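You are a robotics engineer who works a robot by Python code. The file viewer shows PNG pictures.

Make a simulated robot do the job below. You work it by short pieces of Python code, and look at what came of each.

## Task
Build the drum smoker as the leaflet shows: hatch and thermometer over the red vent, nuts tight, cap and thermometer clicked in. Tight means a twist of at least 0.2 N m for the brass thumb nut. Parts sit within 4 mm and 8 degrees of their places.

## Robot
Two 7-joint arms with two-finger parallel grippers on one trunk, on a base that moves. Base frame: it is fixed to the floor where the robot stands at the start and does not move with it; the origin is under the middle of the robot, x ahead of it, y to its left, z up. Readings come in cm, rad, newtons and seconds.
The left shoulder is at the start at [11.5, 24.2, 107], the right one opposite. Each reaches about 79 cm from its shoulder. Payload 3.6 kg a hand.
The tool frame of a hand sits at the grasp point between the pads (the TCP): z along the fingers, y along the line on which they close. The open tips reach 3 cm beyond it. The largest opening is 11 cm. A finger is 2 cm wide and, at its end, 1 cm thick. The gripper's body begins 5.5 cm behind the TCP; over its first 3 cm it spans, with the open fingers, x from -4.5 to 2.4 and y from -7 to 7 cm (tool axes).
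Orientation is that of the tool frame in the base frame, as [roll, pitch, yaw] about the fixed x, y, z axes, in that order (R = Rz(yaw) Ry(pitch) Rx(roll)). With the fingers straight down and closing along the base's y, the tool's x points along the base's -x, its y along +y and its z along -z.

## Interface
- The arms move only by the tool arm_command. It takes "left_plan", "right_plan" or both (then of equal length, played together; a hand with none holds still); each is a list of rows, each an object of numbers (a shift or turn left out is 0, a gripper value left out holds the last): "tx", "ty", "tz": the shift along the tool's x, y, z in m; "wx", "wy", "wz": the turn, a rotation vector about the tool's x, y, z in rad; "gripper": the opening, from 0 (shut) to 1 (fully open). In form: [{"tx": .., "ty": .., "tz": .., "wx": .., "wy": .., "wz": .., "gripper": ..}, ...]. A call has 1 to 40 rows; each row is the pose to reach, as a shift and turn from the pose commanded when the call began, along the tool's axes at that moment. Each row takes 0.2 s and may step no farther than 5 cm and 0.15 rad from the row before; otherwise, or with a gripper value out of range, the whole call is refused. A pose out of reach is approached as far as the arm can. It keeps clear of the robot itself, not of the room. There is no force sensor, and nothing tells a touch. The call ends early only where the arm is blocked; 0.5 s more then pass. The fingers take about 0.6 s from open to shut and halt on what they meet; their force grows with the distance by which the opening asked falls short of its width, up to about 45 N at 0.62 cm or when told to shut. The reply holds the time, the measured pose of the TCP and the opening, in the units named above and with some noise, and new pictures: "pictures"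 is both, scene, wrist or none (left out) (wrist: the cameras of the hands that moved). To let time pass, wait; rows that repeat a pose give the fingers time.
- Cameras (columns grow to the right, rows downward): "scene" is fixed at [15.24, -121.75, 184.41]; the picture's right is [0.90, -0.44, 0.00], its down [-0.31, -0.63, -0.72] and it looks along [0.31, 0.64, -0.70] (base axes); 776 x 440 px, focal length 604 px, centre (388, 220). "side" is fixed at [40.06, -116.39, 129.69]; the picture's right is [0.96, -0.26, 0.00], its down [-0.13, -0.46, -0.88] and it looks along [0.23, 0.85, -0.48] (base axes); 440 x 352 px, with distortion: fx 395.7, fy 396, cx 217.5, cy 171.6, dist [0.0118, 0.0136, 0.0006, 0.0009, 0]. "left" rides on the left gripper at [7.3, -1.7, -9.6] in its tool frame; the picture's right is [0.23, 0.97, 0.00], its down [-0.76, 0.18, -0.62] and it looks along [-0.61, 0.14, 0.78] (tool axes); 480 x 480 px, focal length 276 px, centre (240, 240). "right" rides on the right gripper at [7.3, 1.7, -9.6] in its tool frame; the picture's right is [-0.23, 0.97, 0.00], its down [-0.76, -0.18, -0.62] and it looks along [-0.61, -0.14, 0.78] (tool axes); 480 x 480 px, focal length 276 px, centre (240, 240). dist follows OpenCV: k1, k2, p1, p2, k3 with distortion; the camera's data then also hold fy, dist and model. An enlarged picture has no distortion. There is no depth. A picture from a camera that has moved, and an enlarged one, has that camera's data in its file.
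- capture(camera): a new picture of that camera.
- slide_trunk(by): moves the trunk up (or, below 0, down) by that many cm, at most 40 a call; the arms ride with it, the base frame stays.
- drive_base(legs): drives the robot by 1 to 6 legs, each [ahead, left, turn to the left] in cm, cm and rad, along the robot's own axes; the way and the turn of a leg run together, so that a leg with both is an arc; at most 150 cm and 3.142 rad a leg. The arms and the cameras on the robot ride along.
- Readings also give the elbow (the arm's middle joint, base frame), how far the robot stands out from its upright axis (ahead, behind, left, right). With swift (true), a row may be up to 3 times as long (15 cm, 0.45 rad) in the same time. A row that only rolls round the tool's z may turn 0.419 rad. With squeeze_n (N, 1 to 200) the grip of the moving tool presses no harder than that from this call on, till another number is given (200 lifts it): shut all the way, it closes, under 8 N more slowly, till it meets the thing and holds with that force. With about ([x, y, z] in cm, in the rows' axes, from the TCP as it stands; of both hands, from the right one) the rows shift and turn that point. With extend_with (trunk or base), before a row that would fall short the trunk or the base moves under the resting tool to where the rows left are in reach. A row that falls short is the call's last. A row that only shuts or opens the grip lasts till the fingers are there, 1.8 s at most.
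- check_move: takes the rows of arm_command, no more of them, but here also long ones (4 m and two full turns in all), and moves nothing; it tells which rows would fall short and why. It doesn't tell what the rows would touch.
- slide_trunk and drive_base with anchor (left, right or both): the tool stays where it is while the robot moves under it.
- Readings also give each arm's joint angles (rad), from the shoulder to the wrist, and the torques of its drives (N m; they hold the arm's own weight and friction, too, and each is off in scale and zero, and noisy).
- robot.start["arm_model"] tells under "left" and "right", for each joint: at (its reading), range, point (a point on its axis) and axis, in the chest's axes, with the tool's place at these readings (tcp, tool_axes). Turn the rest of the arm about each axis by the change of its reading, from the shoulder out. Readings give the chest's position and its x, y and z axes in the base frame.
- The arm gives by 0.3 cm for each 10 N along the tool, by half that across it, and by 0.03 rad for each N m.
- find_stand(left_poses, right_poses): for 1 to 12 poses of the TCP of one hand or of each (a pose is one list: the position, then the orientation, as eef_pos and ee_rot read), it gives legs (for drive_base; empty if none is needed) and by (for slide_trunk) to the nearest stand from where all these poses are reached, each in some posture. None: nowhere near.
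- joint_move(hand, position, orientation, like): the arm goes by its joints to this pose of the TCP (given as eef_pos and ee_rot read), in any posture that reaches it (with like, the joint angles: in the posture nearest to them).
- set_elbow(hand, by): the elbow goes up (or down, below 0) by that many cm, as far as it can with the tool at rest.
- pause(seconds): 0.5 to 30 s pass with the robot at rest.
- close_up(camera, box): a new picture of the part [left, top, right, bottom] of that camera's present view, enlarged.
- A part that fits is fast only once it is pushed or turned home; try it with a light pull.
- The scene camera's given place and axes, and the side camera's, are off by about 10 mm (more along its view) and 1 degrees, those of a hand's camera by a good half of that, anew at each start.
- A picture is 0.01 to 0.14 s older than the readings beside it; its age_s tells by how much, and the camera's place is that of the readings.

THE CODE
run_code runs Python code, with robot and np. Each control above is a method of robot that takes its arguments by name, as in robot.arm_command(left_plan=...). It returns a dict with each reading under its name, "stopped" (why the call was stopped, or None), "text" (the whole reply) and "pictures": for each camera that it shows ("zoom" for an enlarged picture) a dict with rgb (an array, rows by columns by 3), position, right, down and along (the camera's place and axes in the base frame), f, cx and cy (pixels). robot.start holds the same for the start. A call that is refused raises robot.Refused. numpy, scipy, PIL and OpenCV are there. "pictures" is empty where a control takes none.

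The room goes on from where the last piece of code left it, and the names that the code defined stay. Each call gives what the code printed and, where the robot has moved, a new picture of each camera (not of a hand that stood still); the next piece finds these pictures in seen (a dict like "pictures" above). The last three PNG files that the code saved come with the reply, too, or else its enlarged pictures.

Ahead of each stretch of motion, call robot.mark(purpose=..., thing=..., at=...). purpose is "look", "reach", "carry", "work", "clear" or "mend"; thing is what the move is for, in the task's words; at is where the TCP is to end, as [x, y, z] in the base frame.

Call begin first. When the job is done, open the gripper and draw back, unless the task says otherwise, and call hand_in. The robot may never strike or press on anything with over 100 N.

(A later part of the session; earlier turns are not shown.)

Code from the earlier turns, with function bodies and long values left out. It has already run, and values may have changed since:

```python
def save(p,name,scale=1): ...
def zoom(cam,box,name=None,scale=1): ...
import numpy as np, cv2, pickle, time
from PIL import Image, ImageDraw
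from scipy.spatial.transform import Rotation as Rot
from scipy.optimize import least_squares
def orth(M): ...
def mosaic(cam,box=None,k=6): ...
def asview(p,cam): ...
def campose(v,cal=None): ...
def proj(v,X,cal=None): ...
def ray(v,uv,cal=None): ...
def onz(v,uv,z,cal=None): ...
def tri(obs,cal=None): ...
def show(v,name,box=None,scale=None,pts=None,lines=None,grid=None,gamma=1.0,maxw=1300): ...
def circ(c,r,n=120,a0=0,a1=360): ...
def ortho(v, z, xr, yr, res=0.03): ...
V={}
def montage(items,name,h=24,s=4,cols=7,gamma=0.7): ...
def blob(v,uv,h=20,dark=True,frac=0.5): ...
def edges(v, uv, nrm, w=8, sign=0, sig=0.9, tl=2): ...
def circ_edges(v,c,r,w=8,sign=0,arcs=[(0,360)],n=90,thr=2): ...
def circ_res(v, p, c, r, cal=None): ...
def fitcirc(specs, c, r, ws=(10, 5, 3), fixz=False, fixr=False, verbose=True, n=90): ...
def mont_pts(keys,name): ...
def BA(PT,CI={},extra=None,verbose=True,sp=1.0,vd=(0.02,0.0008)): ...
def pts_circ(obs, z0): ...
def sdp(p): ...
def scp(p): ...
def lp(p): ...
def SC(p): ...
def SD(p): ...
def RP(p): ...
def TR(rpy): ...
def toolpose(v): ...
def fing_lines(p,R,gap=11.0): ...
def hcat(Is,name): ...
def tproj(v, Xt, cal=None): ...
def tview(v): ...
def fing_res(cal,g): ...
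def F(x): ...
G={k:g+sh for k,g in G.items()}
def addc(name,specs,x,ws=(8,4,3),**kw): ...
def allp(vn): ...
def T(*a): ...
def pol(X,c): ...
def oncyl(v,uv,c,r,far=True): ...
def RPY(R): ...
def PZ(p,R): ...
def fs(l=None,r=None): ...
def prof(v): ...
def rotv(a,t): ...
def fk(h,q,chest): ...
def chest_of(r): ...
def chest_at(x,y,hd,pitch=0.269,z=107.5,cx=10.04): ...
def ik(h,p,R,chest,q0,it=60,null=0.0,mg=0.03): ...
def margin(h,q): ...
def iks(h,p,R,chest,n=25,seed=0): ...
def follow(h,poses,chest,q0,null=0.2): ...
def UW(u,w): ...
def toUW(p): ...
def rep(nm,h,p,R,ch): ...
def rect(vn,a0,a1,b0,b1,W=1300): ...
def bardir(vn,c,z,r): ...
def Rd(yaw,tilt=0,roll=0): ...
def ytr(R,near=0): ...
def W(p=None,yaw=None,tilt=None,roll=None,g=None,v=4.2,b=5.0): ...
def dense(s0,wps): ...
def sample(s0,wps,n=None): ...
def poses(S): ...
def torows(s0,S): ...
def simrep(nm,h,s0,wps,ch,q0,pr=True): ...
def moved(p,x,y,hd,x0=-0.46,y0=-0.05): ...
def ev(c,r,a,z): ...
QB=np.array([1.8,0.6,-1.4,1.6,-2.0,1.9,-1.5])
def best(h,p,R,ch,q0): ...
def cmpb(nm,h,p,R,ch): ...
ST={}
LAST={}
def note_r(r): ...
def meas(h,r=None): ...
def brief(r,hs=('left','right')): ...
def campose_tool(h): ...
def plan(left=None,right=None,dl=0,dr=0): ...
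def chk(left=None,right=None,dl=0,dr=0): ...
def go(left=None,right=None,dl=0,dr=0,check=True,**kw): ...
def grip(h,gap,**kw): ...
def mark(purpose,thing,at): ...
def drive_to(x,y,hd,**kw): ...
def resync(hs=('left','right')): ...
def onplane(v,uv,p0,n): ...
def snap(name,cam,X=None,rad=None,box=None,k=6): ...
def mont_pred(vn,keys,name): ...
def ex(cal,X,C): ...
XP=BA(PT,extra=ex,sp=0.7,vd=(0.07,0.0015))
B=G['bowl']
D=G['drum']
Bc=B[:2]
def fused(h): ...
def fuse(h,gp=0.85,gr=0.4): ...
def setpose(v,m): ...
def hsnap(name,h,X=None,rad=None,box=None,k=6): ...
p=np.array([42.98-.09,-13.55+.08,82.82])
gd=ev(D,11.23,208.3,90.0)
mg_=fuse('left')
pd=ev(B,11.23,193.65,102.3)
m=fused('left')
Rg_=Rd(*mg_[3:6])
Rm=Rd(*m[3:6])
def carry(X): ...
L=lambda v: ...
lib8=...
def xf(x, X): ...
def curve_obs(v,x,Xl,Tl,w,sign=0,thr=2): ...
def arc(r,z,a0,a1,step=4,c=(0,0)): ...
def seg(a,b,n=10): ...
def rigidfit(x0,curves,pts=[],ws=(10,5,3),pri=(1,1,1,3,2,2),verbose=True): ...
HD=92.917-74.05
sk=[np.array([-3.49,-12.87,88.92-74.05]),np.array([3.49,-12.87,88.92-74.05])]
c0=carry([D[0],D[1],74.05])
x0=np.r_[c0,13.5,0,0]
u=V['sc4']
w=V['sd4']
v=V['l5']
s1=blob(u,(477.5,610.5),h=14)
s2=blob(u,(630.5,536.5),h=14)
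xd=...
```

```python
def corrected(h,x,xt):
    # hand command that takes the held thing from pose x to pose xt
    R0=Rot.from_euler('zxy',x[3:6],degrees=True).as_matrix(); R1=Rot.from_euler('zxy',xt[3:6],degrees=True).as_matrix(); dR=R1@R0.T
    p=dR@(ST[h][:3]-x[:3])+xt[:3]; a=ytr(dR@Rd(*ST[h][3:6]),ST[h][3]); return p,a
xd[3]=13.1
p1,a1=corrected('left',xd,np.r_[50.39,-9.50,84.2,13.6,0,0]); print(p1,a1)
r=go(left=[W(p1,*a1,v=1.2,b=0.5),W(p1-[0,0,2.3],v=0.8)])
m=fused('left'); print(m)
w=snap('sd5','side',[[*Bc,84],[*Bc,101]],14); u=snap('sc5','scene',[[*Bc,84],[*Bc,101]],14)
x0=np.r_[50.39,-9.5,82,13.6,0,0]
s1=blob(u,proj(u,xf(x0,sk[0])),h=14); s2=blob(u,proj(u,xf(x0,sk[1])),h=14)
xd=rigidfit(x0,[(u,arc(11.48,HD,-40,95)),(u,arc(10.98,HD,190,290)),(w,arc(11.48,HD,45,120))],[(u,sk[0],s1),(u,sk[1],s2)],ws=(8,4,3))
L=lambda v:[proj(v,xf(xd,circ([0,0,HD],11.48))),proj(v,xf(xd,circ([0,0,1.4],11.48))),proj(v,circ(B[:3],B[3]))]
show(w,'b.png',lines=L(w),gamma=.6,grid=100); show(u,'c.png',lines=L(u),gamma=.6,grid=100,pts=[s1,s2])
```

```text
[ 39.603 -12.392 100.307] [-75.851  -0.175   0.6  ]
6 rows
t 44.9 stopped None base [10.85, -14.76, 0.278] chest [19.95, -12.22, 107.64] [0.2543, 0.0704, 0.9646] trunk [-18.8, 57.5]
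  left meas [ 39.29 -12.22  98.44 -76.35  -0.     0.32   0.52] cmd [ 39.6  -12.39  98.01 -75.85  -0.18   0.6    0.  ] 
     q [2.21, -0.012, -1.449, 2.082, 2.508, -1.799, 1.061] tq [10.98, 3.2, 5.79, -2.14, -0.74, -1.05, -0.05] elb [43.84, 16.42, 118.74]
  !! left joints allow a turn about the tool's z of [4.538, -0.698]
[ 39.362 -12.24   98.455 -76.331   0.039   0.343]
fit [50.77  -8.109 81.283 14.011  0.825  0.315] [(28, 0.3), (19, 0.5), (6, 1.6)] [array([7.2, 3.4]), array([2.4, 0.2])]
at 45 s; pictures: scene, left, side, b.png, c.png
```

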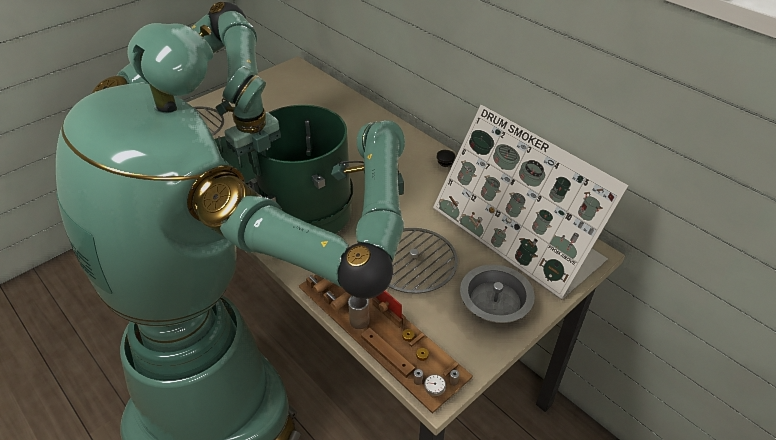

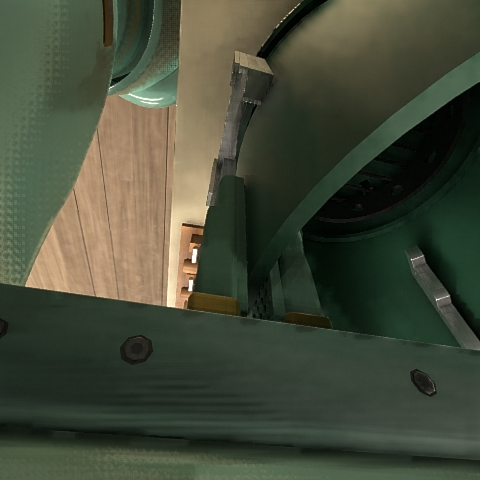

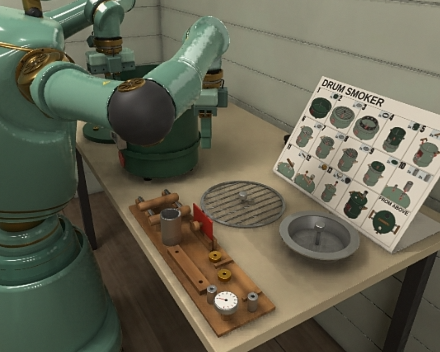

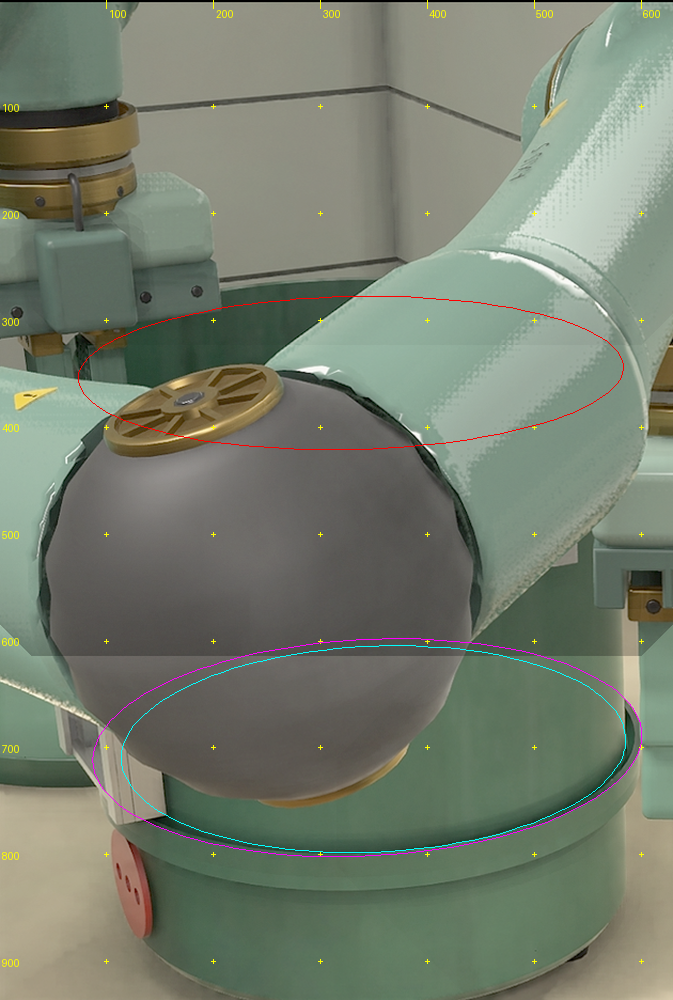

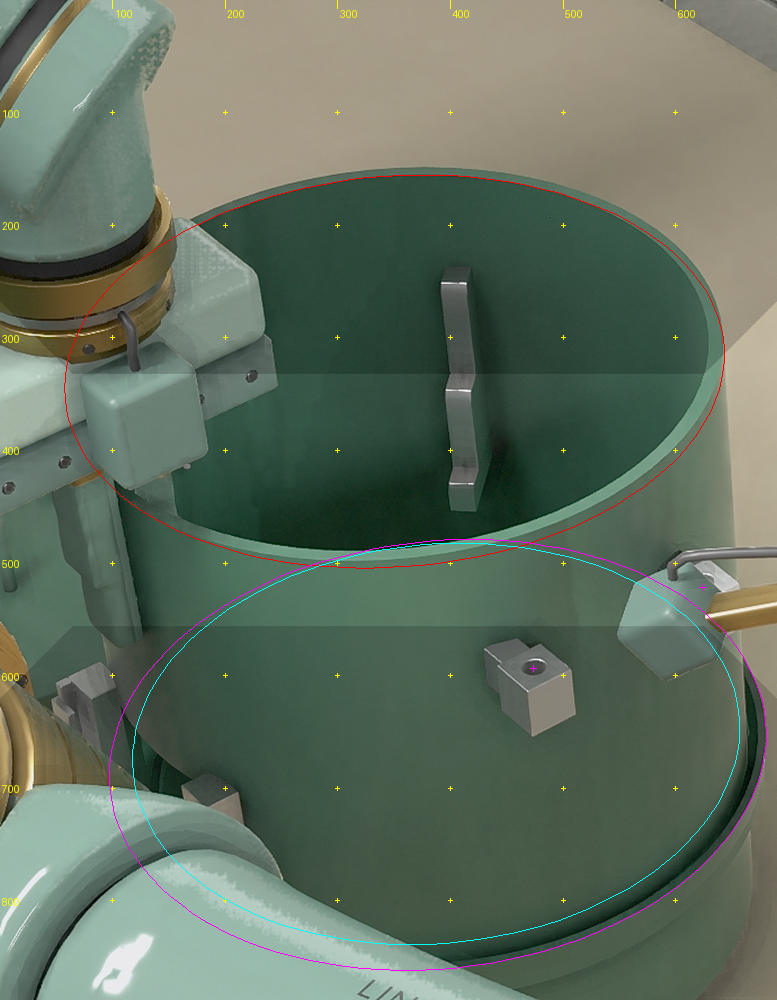

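```python
u=V['sc5'];w=V['sd5']
x0=np.r_[50.39,-9.5,82.5,13.4,0,0]
xd=rigidfit(x0,[(u,arc(11.48,HD,-40,95)),(u,arc(10.98,HD,190,290)),(w,arc(11.48,HD,70,120))],[(u,sk[0],s1)],ws=(3,2),pri=(.2,.2,.5,3,1,1))
x,O=fitcirc([(V['l1'],[(150,250)],0),(V['l0'],[(120,230)],0),(V['sd1'],[(20,130)],0)],[*Bc,82.3],10.5,ws=(12,6,3))
x,O=fitcirc([(V['r3'],[(170,200)],0),(V['sd1'],[(20,130)],0),(V['sc1'],[(0,80)],0)],[*Bc,82.4],10.5,ws=(8,5,3))
v=V['l1']
show(v,'a.png',box=[400,0,1300,800],lines=[proj(v,circ([*Bc,82.45],r_)) for r_ in (10.5,11.6)]+[proj(v,circ([*Bc,83.44],12.0)),proj(v,circ([*Bc,83.04],11.62))],gamma=.6)
v=V['sd1']
show(v,'b.png',lines=[proj(v,circ([*Bc,82.45],r_)) for r_ in (10.5,11.6)],gamma=.6)
v=hsnap('l6','left',box=[230,100,480,280]); show(v,'c.png',gamma=.45,lines=[proj(v,circ([*Bc,82.45],r_)) for r_ in (10.5,10.98)])
```

```text
fit [50.538 -9.399 82.444 13.071  0.092 -0.395] [(34, 0.2), (25, 0.2), (7, 0.1)] [array([-0., -2.])]
circle [50.369 -9.629 81.92  10.54 ] [(20, 1.34), (8, 1.7), (28, 0.05)]
circle [50.209 -9.384 82.689 10.339] [(8, 0.26), (23, 0.65), (18, 1.42)]
at 45 s; pictures: a.png, b.png, c.png
```

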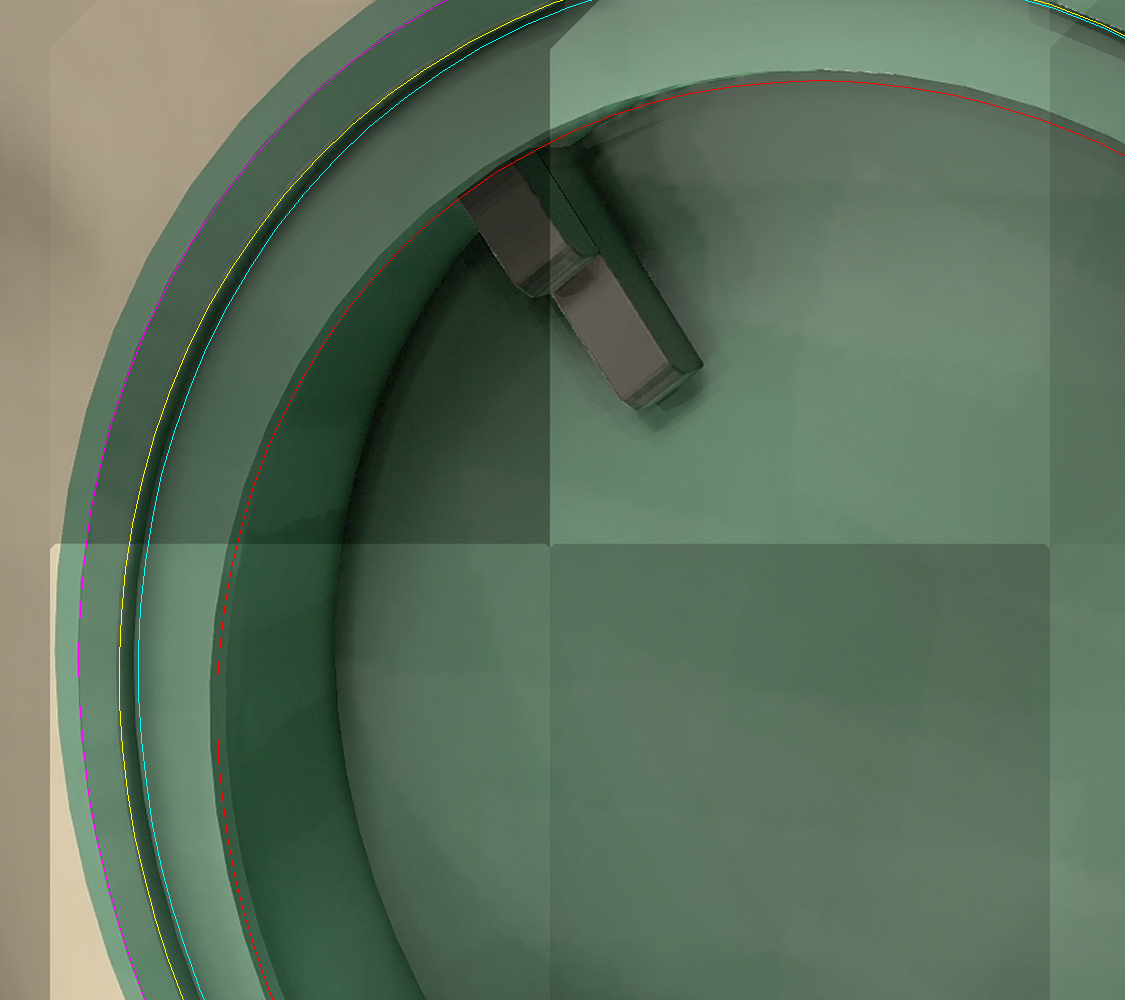

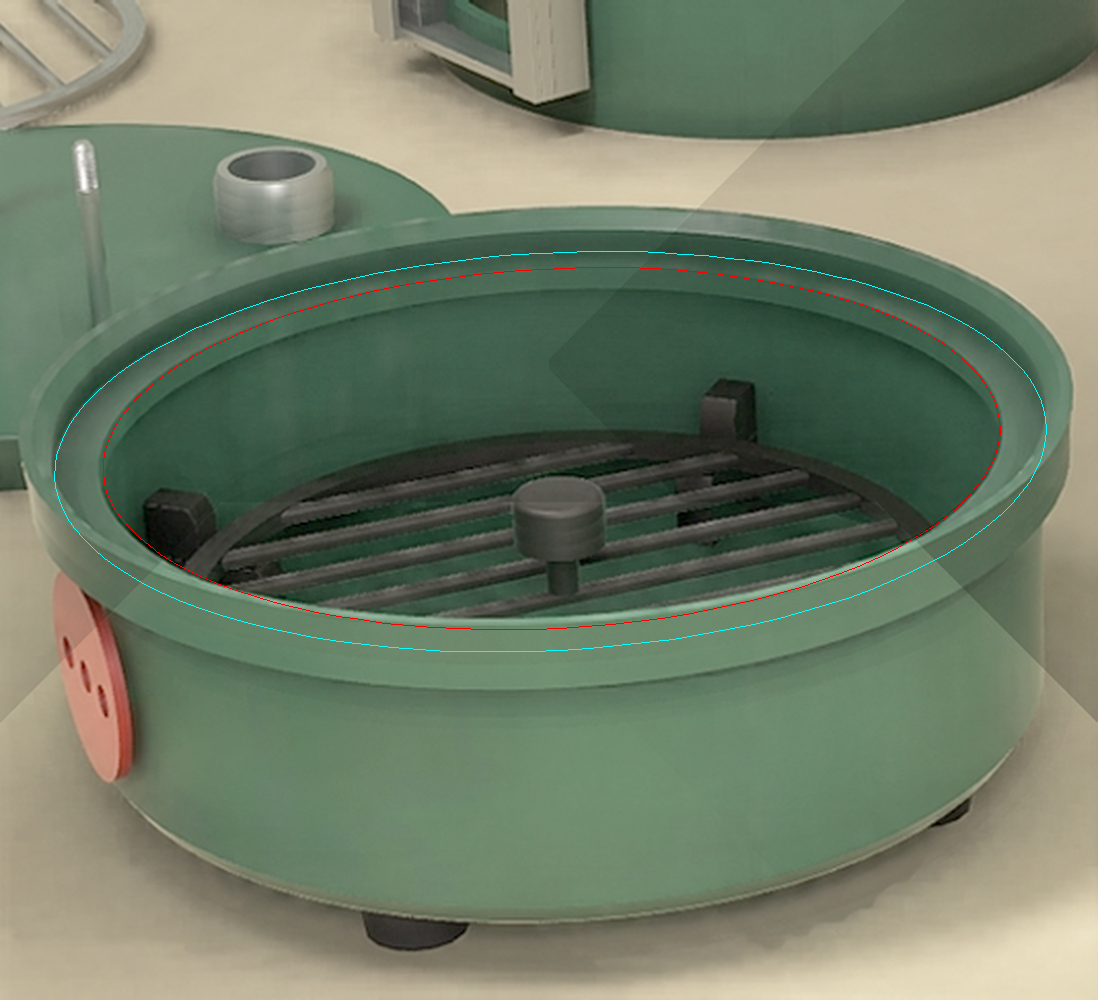

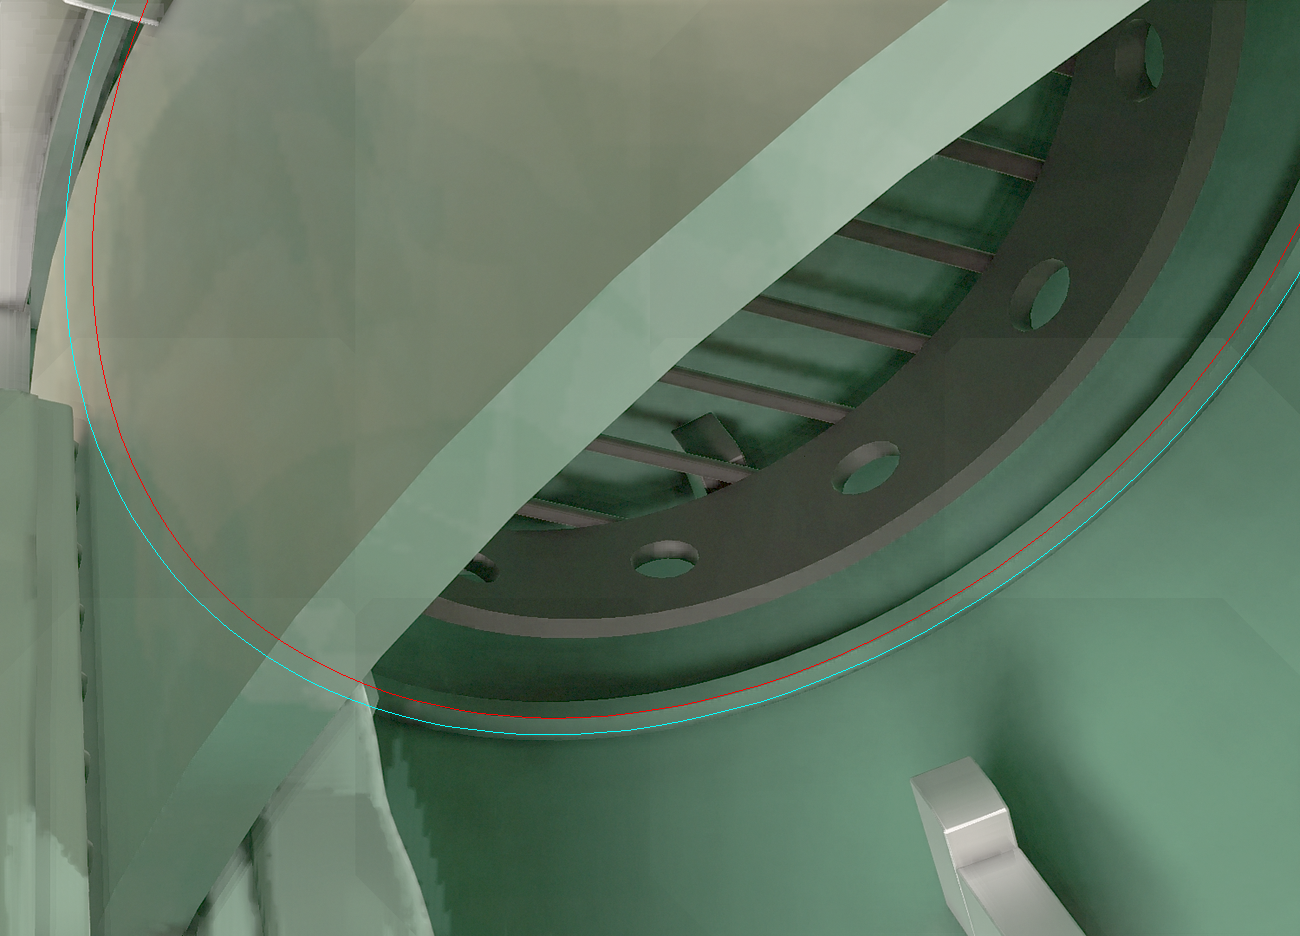

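```python
mark('clear','drum',[36,44,97])
r=grip('left',3.0); fuse('left',gp=1,gr=0.7)
p=ST['left'][:3].copy()
r=go(left=[W([p[0],p[1],106.2],v=3,b=1.2),W([39,5,106.5],yaw=-50,tilt=0,roll=0,b=8),W([37,44,95],yaw=50,g=4.2)])
fuse('left')
u=snap('sc6','scene',[[*Bc,84],[*Bc,101]],14)
v=hsnap('r4','right',box=[0,0,290,290])
show(v,'a.png',grid=100,gamma=.8); show(u,'b.png',grid=100,gamma=.7)
show(V['r1'],'c.png',box=[950,0,2300,560],grid=100,gamma=.8)
```

```text
t 45.6 stopped None base [10.85, -14.76, 0.278] chest [19.96, -12.21, 107.61] [0.2547, 0.0705, 0.9645] trunk [-18.8, 57.5]
  left meas [ 39.5  -12.41  97.83 -75.72  -0.4    0.61   3.04] cmd [ 39.6  -12.39  98.01 -75.85  -0.18   0.6    3.  ] 
     q [2.208, -0.019, -1.463, 2.084, 2.494, -1.794, 1.07] tq [10.59, 2.72, 7.24, -2.33, 0.1, 0.04, 0.05] elb [44.16, 15.97, 118.65]
  !! left joints allow a turn about the tool's z of [4.538, -0.698]
left fused [ 39.49 -12.32  97.89 -75.8   -0.35   0.63] diff [-0.11  0.07 -0.12  0.06 -0.18  0.03]
25 rows
t 50.9 stopped None base [10.85, -14.76, 0.278] chest [20.0, -12.06, 107.2] [0.2591, 0.072, 0.9632] trunk [-18.8, 57.5]
  left meas [37.23 44.18 94.94 50.   -0.23 -0.03  4.19] cmd [37.  44.  95.  50.   0.   0.   4.2] 
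     q [2.58, 1.599, -2.056, 1.897, 2.471, -2.288, 1.747] tq [5.67, -7.53, 7.38, -0.64, 0.07, 0.01, 0.04] elb [9.24, 42.6, 106.78]
  !! left joints allow a turn about the tool's z of [4.712, -1.222]
left fused [37.28 44.1  94.98 49.96 -0.17  0.05] diff [ 0.28  0.1  -0.02 -0.04 -0.17  0.05]
at 51 s; pictures: scene, left, side, a.png, b.png, c.png
```

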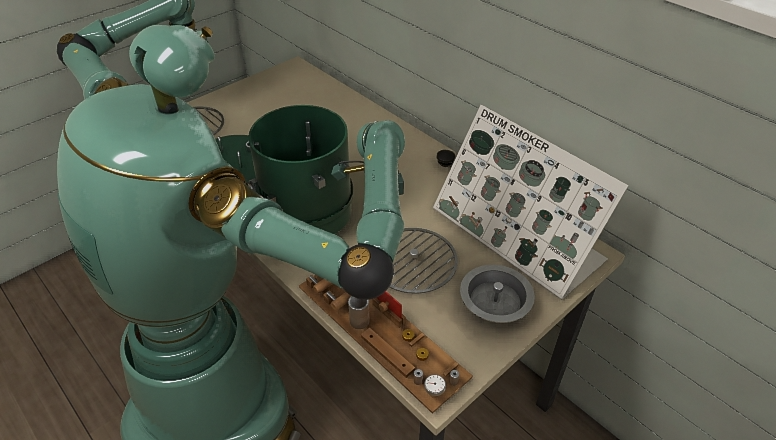

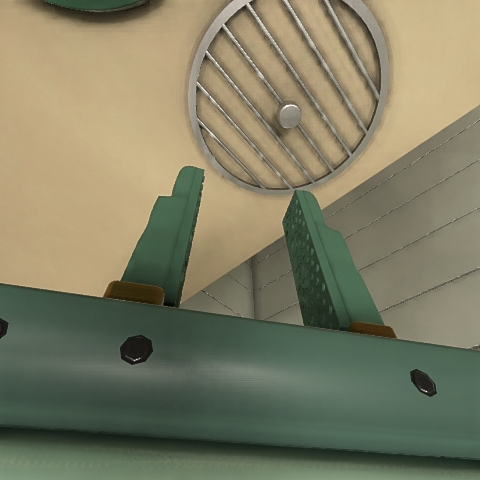

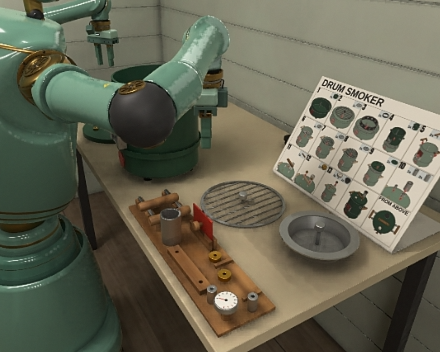

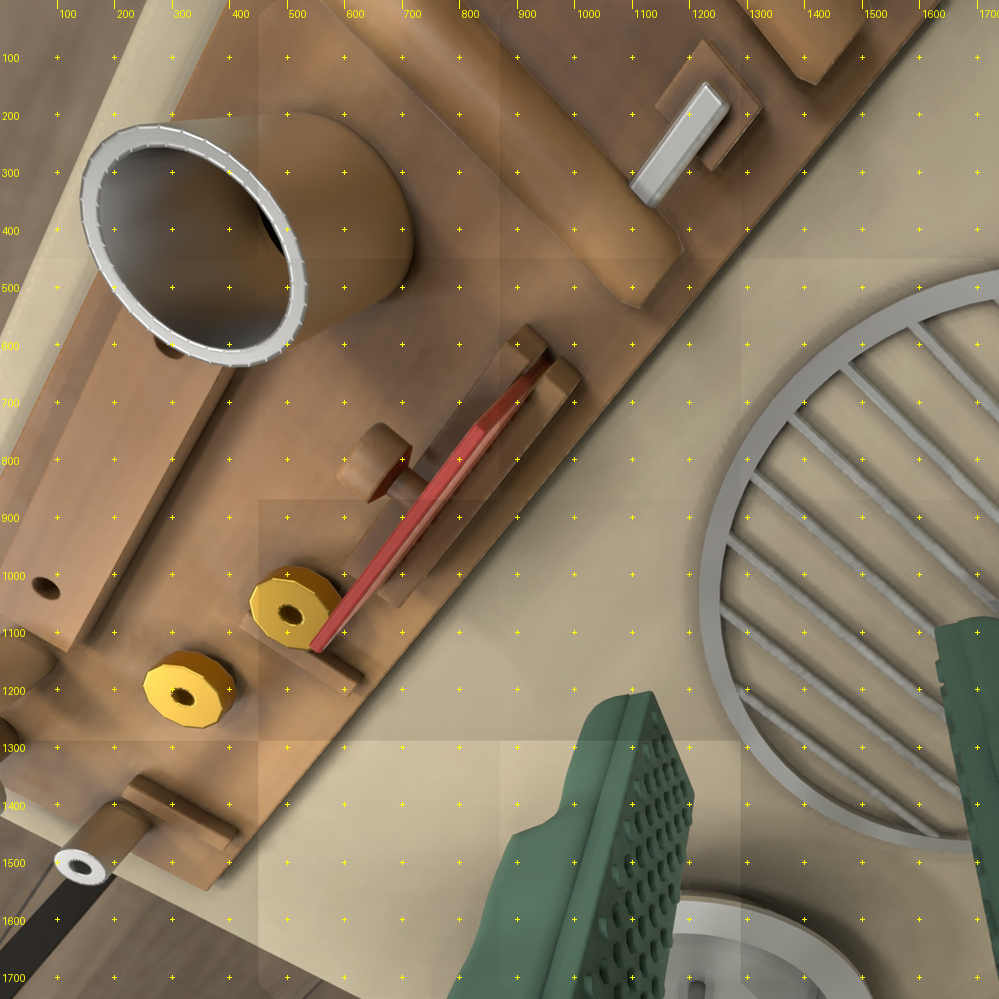

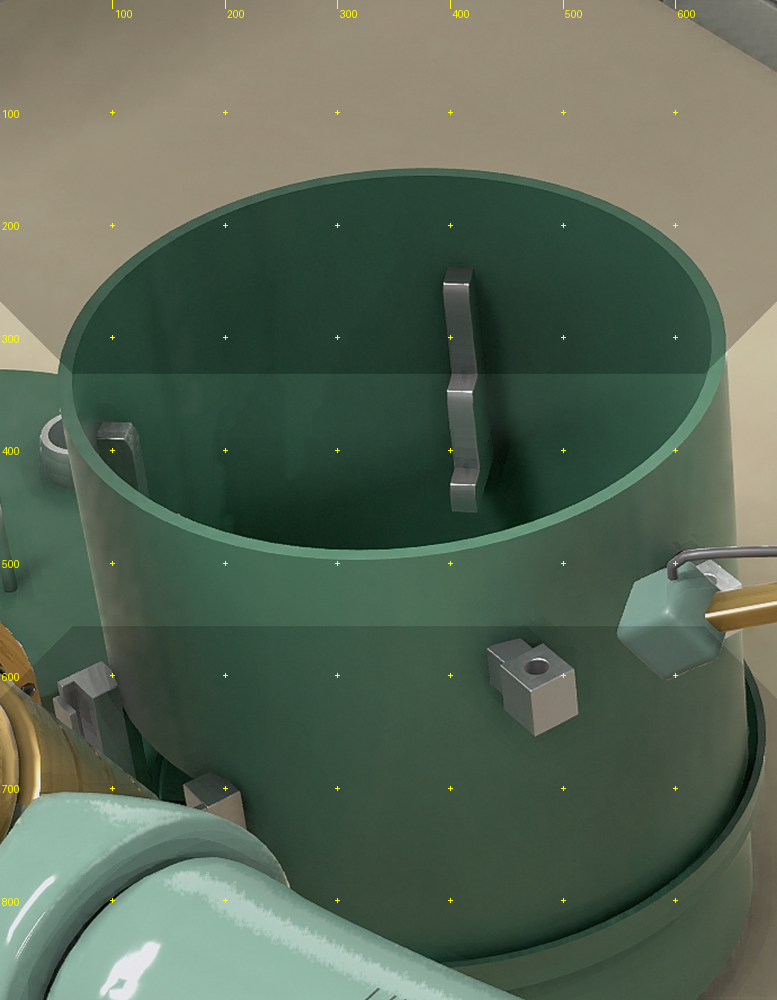

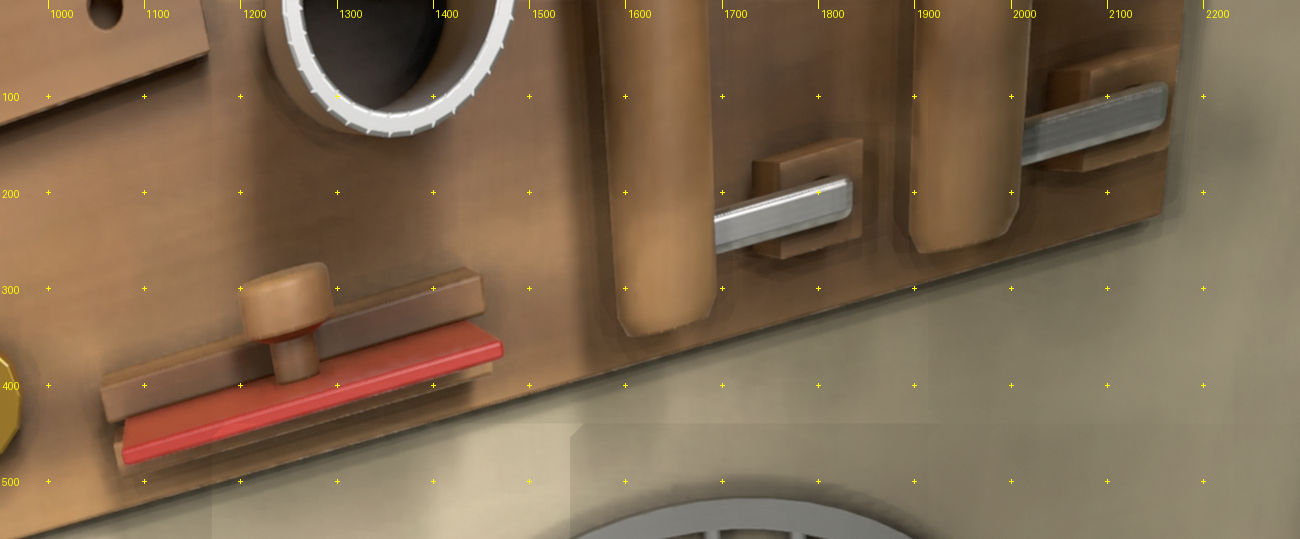

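```python
Hh={}
for nm,a in dict(h1n=('sd0',(596,940),'r0',(1502,435)),h1f=('sd0',(753,896),'r0',(1575,675),'r1',(2160,106)),h2n=('sd0',(655,1018),'r0',(1252,568)),h2f=('sd0',(819,969),'r0',(1342,790),'r1',(1833,203),'r4',(1246,162)),
  h1e=('sd0',(596,1005),'r0',(1330,458)),h2e=('sd0',(657,1087),'r0',(1093,588)),hA=('sd0',(922,980),'r1',(1471,362),'r4',(834,742)),hB=('sd0',(1030,1092),'r1',(1078,475),'r4',(550,1130)),
  blk1=('sd0',(589,976),'r0',(1437,421))).items():
    X,e=T(*a); Hh[nm]=X; print(nm,X,e,toUW(X))
addc('chim',[('sd0',[(0,140)],0),('r4',[(-60,200)],0),('r1',[(-60,60)],0),('r0',[(-80,80)],0)],np.r_[47.9,-47.1,81.8,2.17],ws=(12,6,3)); print(toUW(G['chim']))
def uw3(u,w,z): return np.r_[UW(u,w),z]
def orthoUW(v,z,ur,wr,res):
    us=np.arange(ur[1],ur[0],-res); ws=np.arange(wr[1],wr[0],-res); U,W_=np.meshgrid(us,ws,indexing='ij'); xy=UW(U,W_)
    uv=proj(v,np.stack([xy[0],xy[1],0*U+z],-1)).astype(np.float32)-.5; I=Image.fromarray(cv2.remap(v['rgb'],uv[...,0],uv[...,1],cv2.INTER_CUBIC)); d=ImageDraw.Draw(I)
    for a in range(int(ur[0])+1,int(ur[1])+1):
        d.text((0,(ur[1]-a)/res-5),str(a),fill=(255,255,0))
        for b in range(int(np.ceil(wr[0])),int(wr[1])+1):
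            x,y=(wr[1]-b)/res,(ur[1]-a)/res; d.line([(x-1,y),(x+1,y)],fill=(0,255,255)); d.line([(x,y-1),(x,y+1)],fill=(0,255,255))
    for b in range(int(np.ceil(wr[0])),int(wr[1])+1): d.text(((wr[1]-b)/res-8,0),str(b),fill=(255,255,0))
    return I
orthoUW(V['r0'],77.1,(28,43),(-64,-40),0.02).save('a.png')
orthoUW(V['r1'],78.0,(32,43),(-64,-40),0.02).save('b.png')
orthoUW(V['r4'],78.0,(30,43),(-68,-46),0.02).save('c.png')
```

```text
h1n [ 42.313 -32.146  77.624] [0.062 0.062] [ 32.146 -42.313]
h1f [ 49.005 -30.174  77.589] [0.084 0.067 0.02 ] [ 39.122 -42.207]
h2n [ 44.062 -38.381  77.607] [0.046 0.046] [ 32.16  -48.788]
h2f [ 50.757 -36.445  77.639] [0.091 0.014 0.032 0.113] [ 39.129 -48.718]
h1e [ 41.963 -36.185  77.14 ] [0.024 0.024] [ 30.727 -46.11 ]
h2e [ 43.705 -42.399  77.216] [0.019 0.019] [ 30.739 -52.564]
hA [ 53.418 -44.339  81.683] [0.103 0.044 0.145] [ 39.576 -57.037]
hB [ 55.646 -52.116  81.69 ] [0.045 0.038 0.078] [ 39.638 -65.126]
blk1 [ 41.859 -33.461  76.783] [0.051 0.051] [ 31.357 -43.458]
chim circle [ 47.82  -47.077  81.91    2.209] [(14, 1.39), (42, 0.94), (21, 0.6), (40, 0.29)]
[ 33.449 -58.173]
at 51 s; pictures: a.png, b.png, c.png
```

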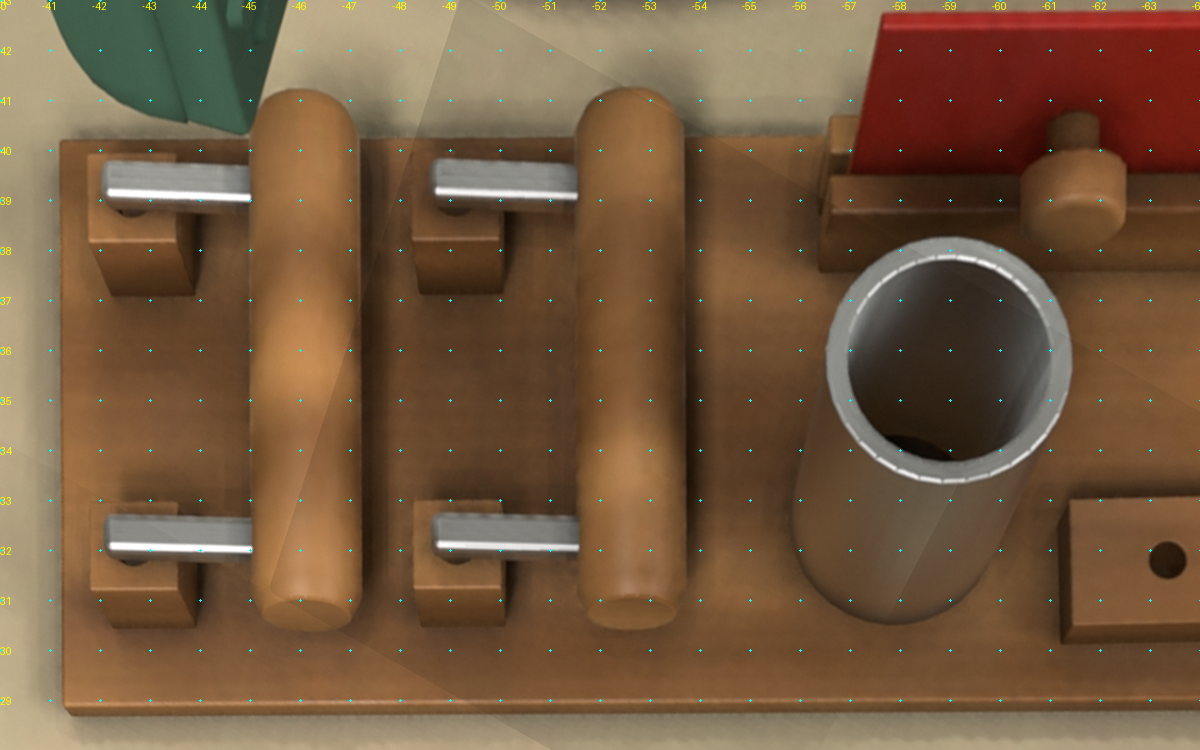

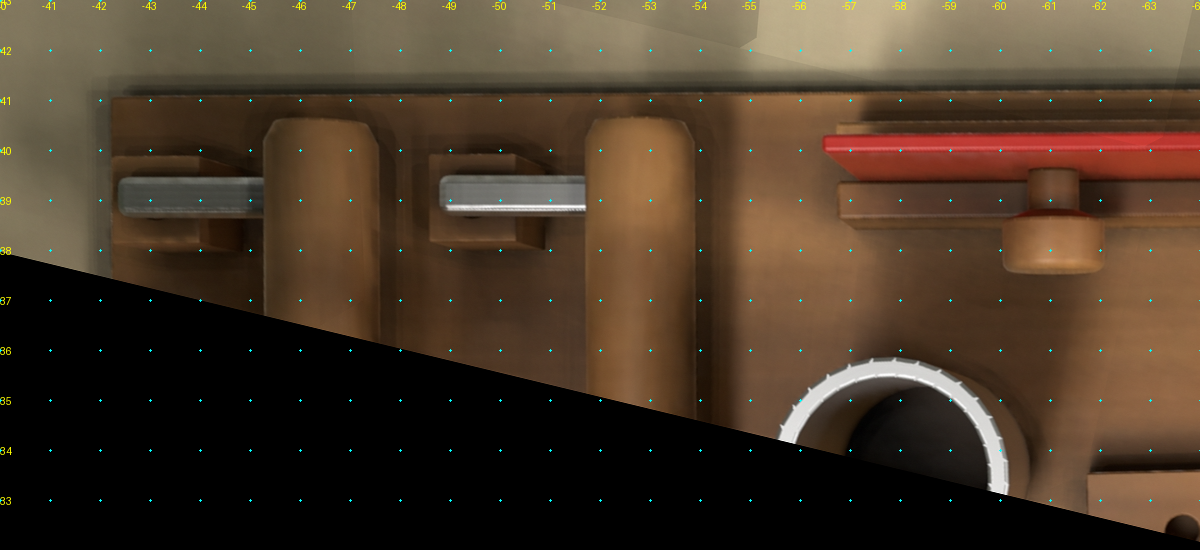

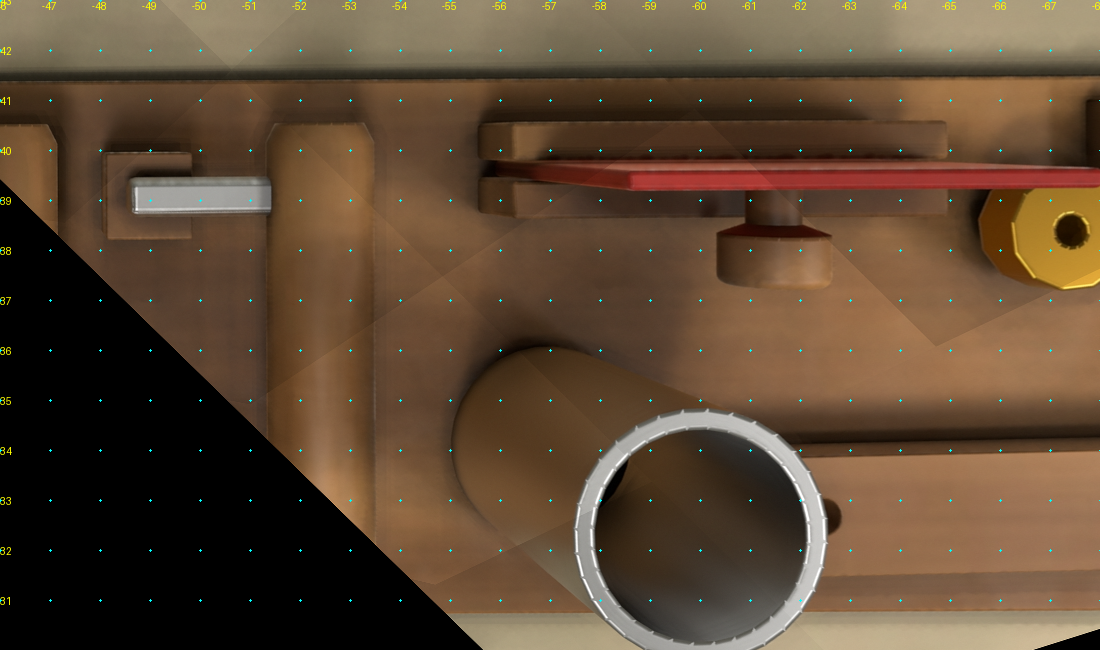

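```python
Dc=np.array([50.42,-9.45]); yD=13.2
jobs=[('h1',uw3(35.65,-46.08,78.6),Rd(16)),('h2',uw3(35.65,-52.57,78.6),Rd(15.8)),('hR',ev(Dc,16.4,yD-90,99.2),Rd(yD)),('hRu',ev(Dc,16.4,yD-90,103),Rd(yD)),('hL',ev(Dc,16.4,yD+90,99.2),Rd(yD-180)),('hLu',ev(Dc,16.4,yD+90,107),Rd(yD-180)),
('hatch',uw3(38.4,-61.1,83.6),Rd(15.8,25)),('hput',ev(Dc,13.7,yD+180,93.2),Rd(yD,25)),('hputu',ev(Dc,13.7,yD+180,100.5),Rd(yD,25))]
res=[]
for u0 in (-4,-8,-12):
  for w0 in (-12,-18,-24,-30):
    for hd in (5,15.55,28,40):
        x,y=UW(u0,w0); ch=chest_at(x,y,hd); ms=[];dch=99
        for nm,p,R in jobs:
            q,e,P=best('right',p,R,ch,QB if nm[:2]!='hL' else QB+[0,-.5,0,-.5,0,0,2.3]); ms.append(margin('right',q).min()-e)
            dch=min(dch,np.hypot(*(P[5][:2]-[x,y])))
        res.append((min(ms),u0,w0,hd,dch,np.round(ms,2)))
for r_ in sorted(res,key=lambda a:-a[0])[:12]: print(r_)
```

```text
(np.float64(0.12567880209007914), -8, -24, 28, np.float64(32.41219426579018), array([0.16, 0.19, 0.4 , 0.33, 0.31, 0.24, 0.13, 0.15, 0.22]))
(np.float64(0.0831172713095516), -12, -30, 40, np.float64(37.261592450733424), array([0.16, 0.18, 0.42, 0.34, 0.43, 0.32, 0.08, 0.21, 0.28]))
(np.float64(0.08228889541980244), -4, -18, 15.55, np.float64(28.577390343401078), array([0.2 , 0.26, 0.32, 0.26, 0.21, 0.16, 0.21, 0.08, 0.15]))
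(np.float64(0.060665006803405246), -12, -18, 28, np.float64(36.5234014352758), array([0.33, 0.16, 0.13, 0.06, 0.48, 0.41, 0.12, 0.08, 0.15]))
(np.float64(0.05057590648006552), -12, -24, 28, np.float64(36.40317389431285), array([0.3 , 0.34, 0.29, 0.22, 0.23, 0.05, 0.25, 0.24, 0.3 ]))
(np.float64(0.03444924031834048), -8, -18, 15.55, np.float64(32.54701614496779), array([0.35, 0.22, 0.23, 0.16, 0.13, 0.03, 0.18, 0.18, 0.25]))
(np.float64(0.02296235825420824), -12, -24, 40, np.float64(36.40329489009084), array([0.17, 0.24, 0.23, 0.15, 0.66, 0.6 , 0.22, 0.02, 0.1 ]))
(np.float64(-0.006112876417953441), -4, -12, 5, np.float64(29.956983442894092), array([ 0.28,  0.06,  0.12,  0.05,  0.11,  0.05, -0.01,  0.1 ,  0.16]))
(np.float64(-0.041465862372553945), -8, -12, 15.55, np.float64(33.764951563657014), array([ 0.23,  0.01,  0.07, -0.  ,  0.36,  0.3 , -0.04,  0.04,  0.11]))
(np.float64(-0.09779963232634421), -12, -12, 15.55, np.float64(37.61260605889121), array([ 0.17, -0.03, -0.03, -0.1 ,  0.27,  0.17, -0.07,  0.16,  0.23]))
(np.float64(-0.45985303928085663), -4, -24, 28, np.float64(28.423706360297338), array([-0.34,  0.06,  0.41,  0.43,  0.36,  0.31, -0.46,  0.07,  0.14]))
(np.float64(-1.7691724175726073), -8, -18, 28, np.float64(32.547233660874404), array([ 0.19,  0.22,  0.22,  0.14,  0.53,  0.48,  0.14, -1.77,  0.05]))
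at 51 s; pictures: none, as the robot has not moved
```

```python
v=hsnap('l7','left',box=[170,0,410,200])
x,O=fitcirc([(v,[(-60,140)],0)],[33.55,46.4,74.5],9.6,ws=(20,8,4),fixz=True); G['g1']=x
xk,O=fitcirc([(v,[(-20,120)],0)],[33.55,46.4,76.75],1.1,ws=(15,6,3),fixz=True)
def drive_to(x,y,hd,**kw):
    c,Rc=chest_of(LAST); h0=np.arctan2(-Rc[0,1],Rc[1,1]); x0,y0=BASE[:2]
    th=np.radians(hd)-h0; d=np.array([x-x0,y-y0]); a=-(h0+th/2)
    k=1 if abs(th)<1e-6 else (th/2)/np.sin(th/2)
    leg=[float(k*(d[0]*np.cos(a)-d[1]*np.sin(a))),float(k*(d[0]*np.sin(a)+d[1]*np.cos(a))),float(th)]
    r=robot.drive_base(legs=[leg],**kw); note_r(r); BASE[:]=[x,y,hd]; resync(); brief(r); return r
BASE=np.array([10.3,-14.8,15.5])
x,y=UW(-9,-22)
mark('reach','side handle',uw3(35.65,-46.08,78.7))
r=drive_to(x,y,26)
```

```text
circle [33.46  46.329 74.5    9.6  ] [(48, 0.15)]
circle [33.449 46.335 76.75   1.12 ] [(32, 0.23)]
left cam [12.96 38.99 94.93 60.45 -0.01  0.08] read [12.91 39.01 95.06 60.42 -0.11  0.15  4.19]
right cam [ 48.11 -38.05  95.88  -4.72   0.03   0.29] read [ 48.29 -37.94  96.03  -4.73  -0.11   0.26   3.97]
t 52.8 stopped None base [-2.58, -23.73, 0.454] chest [6.27, -19.39, 107.23] [0.2419, 0.118, 0.9631] trunk [-18.6, 57.8]
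  left meas [12.91 39.01 95.06 60.42 -0.11  0.15  4.19] cmd [12.93 39.   95.   60.44 -0.06  0.11  4.2 ] 
     q [2.581, 1.599, -2.054, 1.901, 2.471, -2.292, 1.749] tq [5.89, -8.24, 7.77, -0.8, 0.25, -0.13, 0.01] elb [-14.46, 32.28, 107.06]
  right meas [ 48.29 -37.94  96.03  -4.73  -0.11   0.26   3.97] cmd [ 48.2  -37.99  95.96  -4.73  -0.04   0.27   4.  ] 
     q [2.365, 1.424, -1.815, 2.265, -2.077, 2.142, -2.498] tq [7.46, -4.77, 5.05, -0.48, -0.08, 0.08, -0.07] elb [37.96, -64.36, 109.63]
at 53 s; pictures: scene, right, left, side, 552_zoom.png, 553_zoom.png, 554_zoom.png
```

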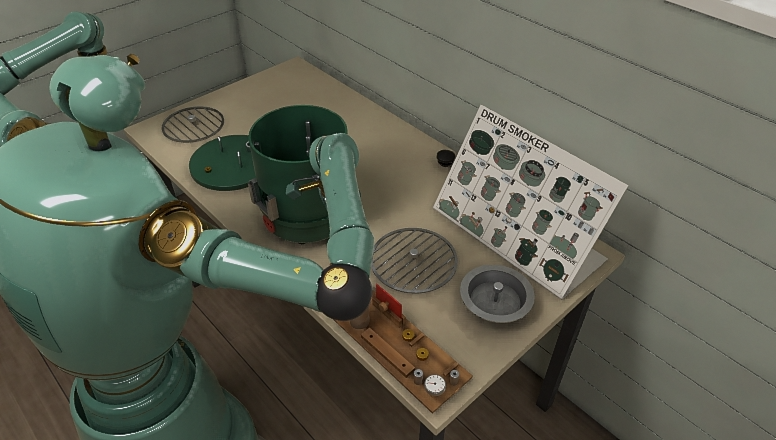

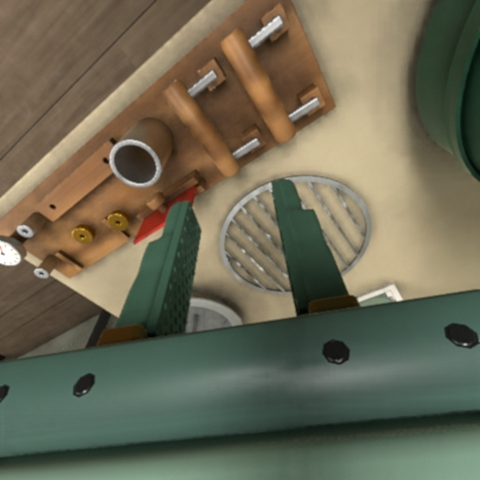

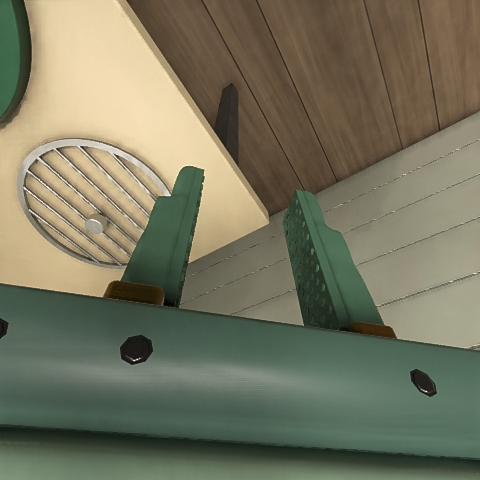

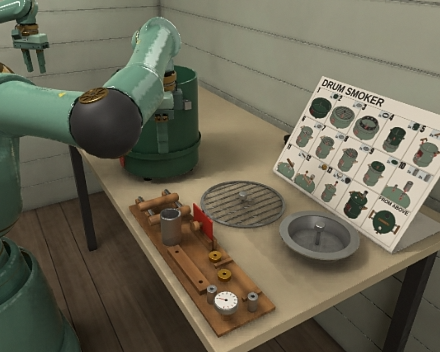

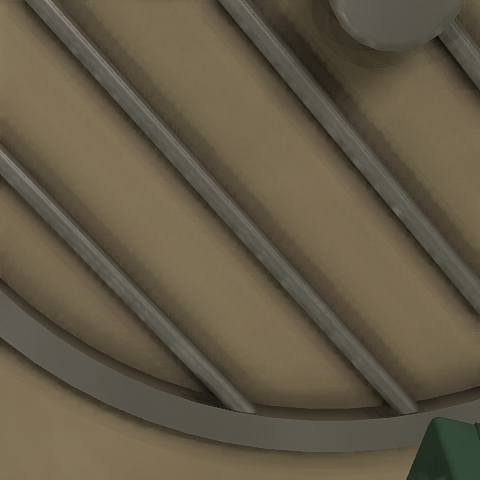

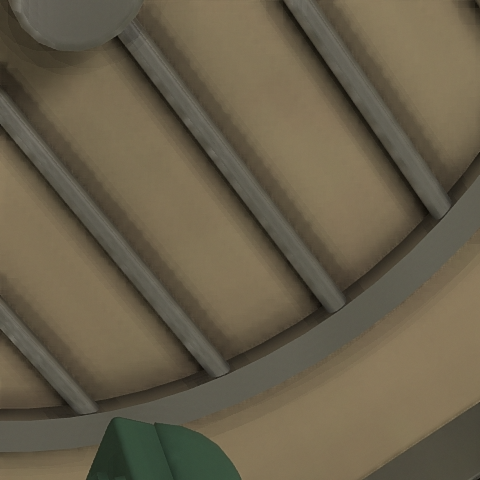

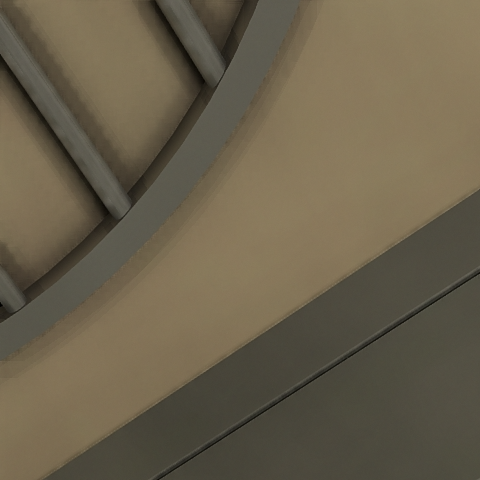

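```python
v=hsnap('r5','right',box=[0,0,340,290])
orthoUW(v,77.5,(28,43),(-64,-40),0.02).save('a.png')
print([(k,np.round(toUW(onz(v,blob(v,proj(v,XP[k]),h=24),XP[k][2]))-toUW(XP[k]),2)) for k in ('nut1','nut2','sp1','sp2','bar2')])
u=snap('sc7','scene',[[*Bc,84],[*Bc,101]],14); w=snap('sd7','side',[[*Bc,84],[*Bc,101]],14)
u6=V['sc6']; s1=blob(u6,(476.5,591),h=14)
xd=rigidfit(np.r_[50.42,-9.45,82.45,13.2,0,0],[(u6,arc(11.48,HD,-20,150)),(u6,arc(10.98,HD,160,330)),(w,arc(11.48,HD,-10,40))],[(u6,sk[0],s1)],ws=(3,2),pri=(.2,.2,.03,3,.02,.02))
show(u,'b.png',grid=100,gamma=.7,pts=proj(u,xf(xd,[sk[0],sk[1],sk[0]*[1,-1,1],sk[1]*[1,-1,1]]))); show(w,'c.png',grid=100,gamma=.7,pts=proj(w,xf(xd,sk)),lines=[proj(w,xf(xd,circ([0,0,HD],11.48)))])
```

```text
[('nut1', array([-0.15,  0.06])), ('nut2', array([-0.15,  0.05])), ('sp1', array([-0.16,  0.05])), ('sp2', array([-0.15,  0.06])), ('bar2', array([-0.13,  0.06]))]
fit [50.42  -9.654 82.584 13.25   0.001  0.003] [(43, 0.1), (43, 0.2), (8, 0.2)] [array([-0. , -1.7])]
at 53 s; pictures: a.png, b.png, c.png
```

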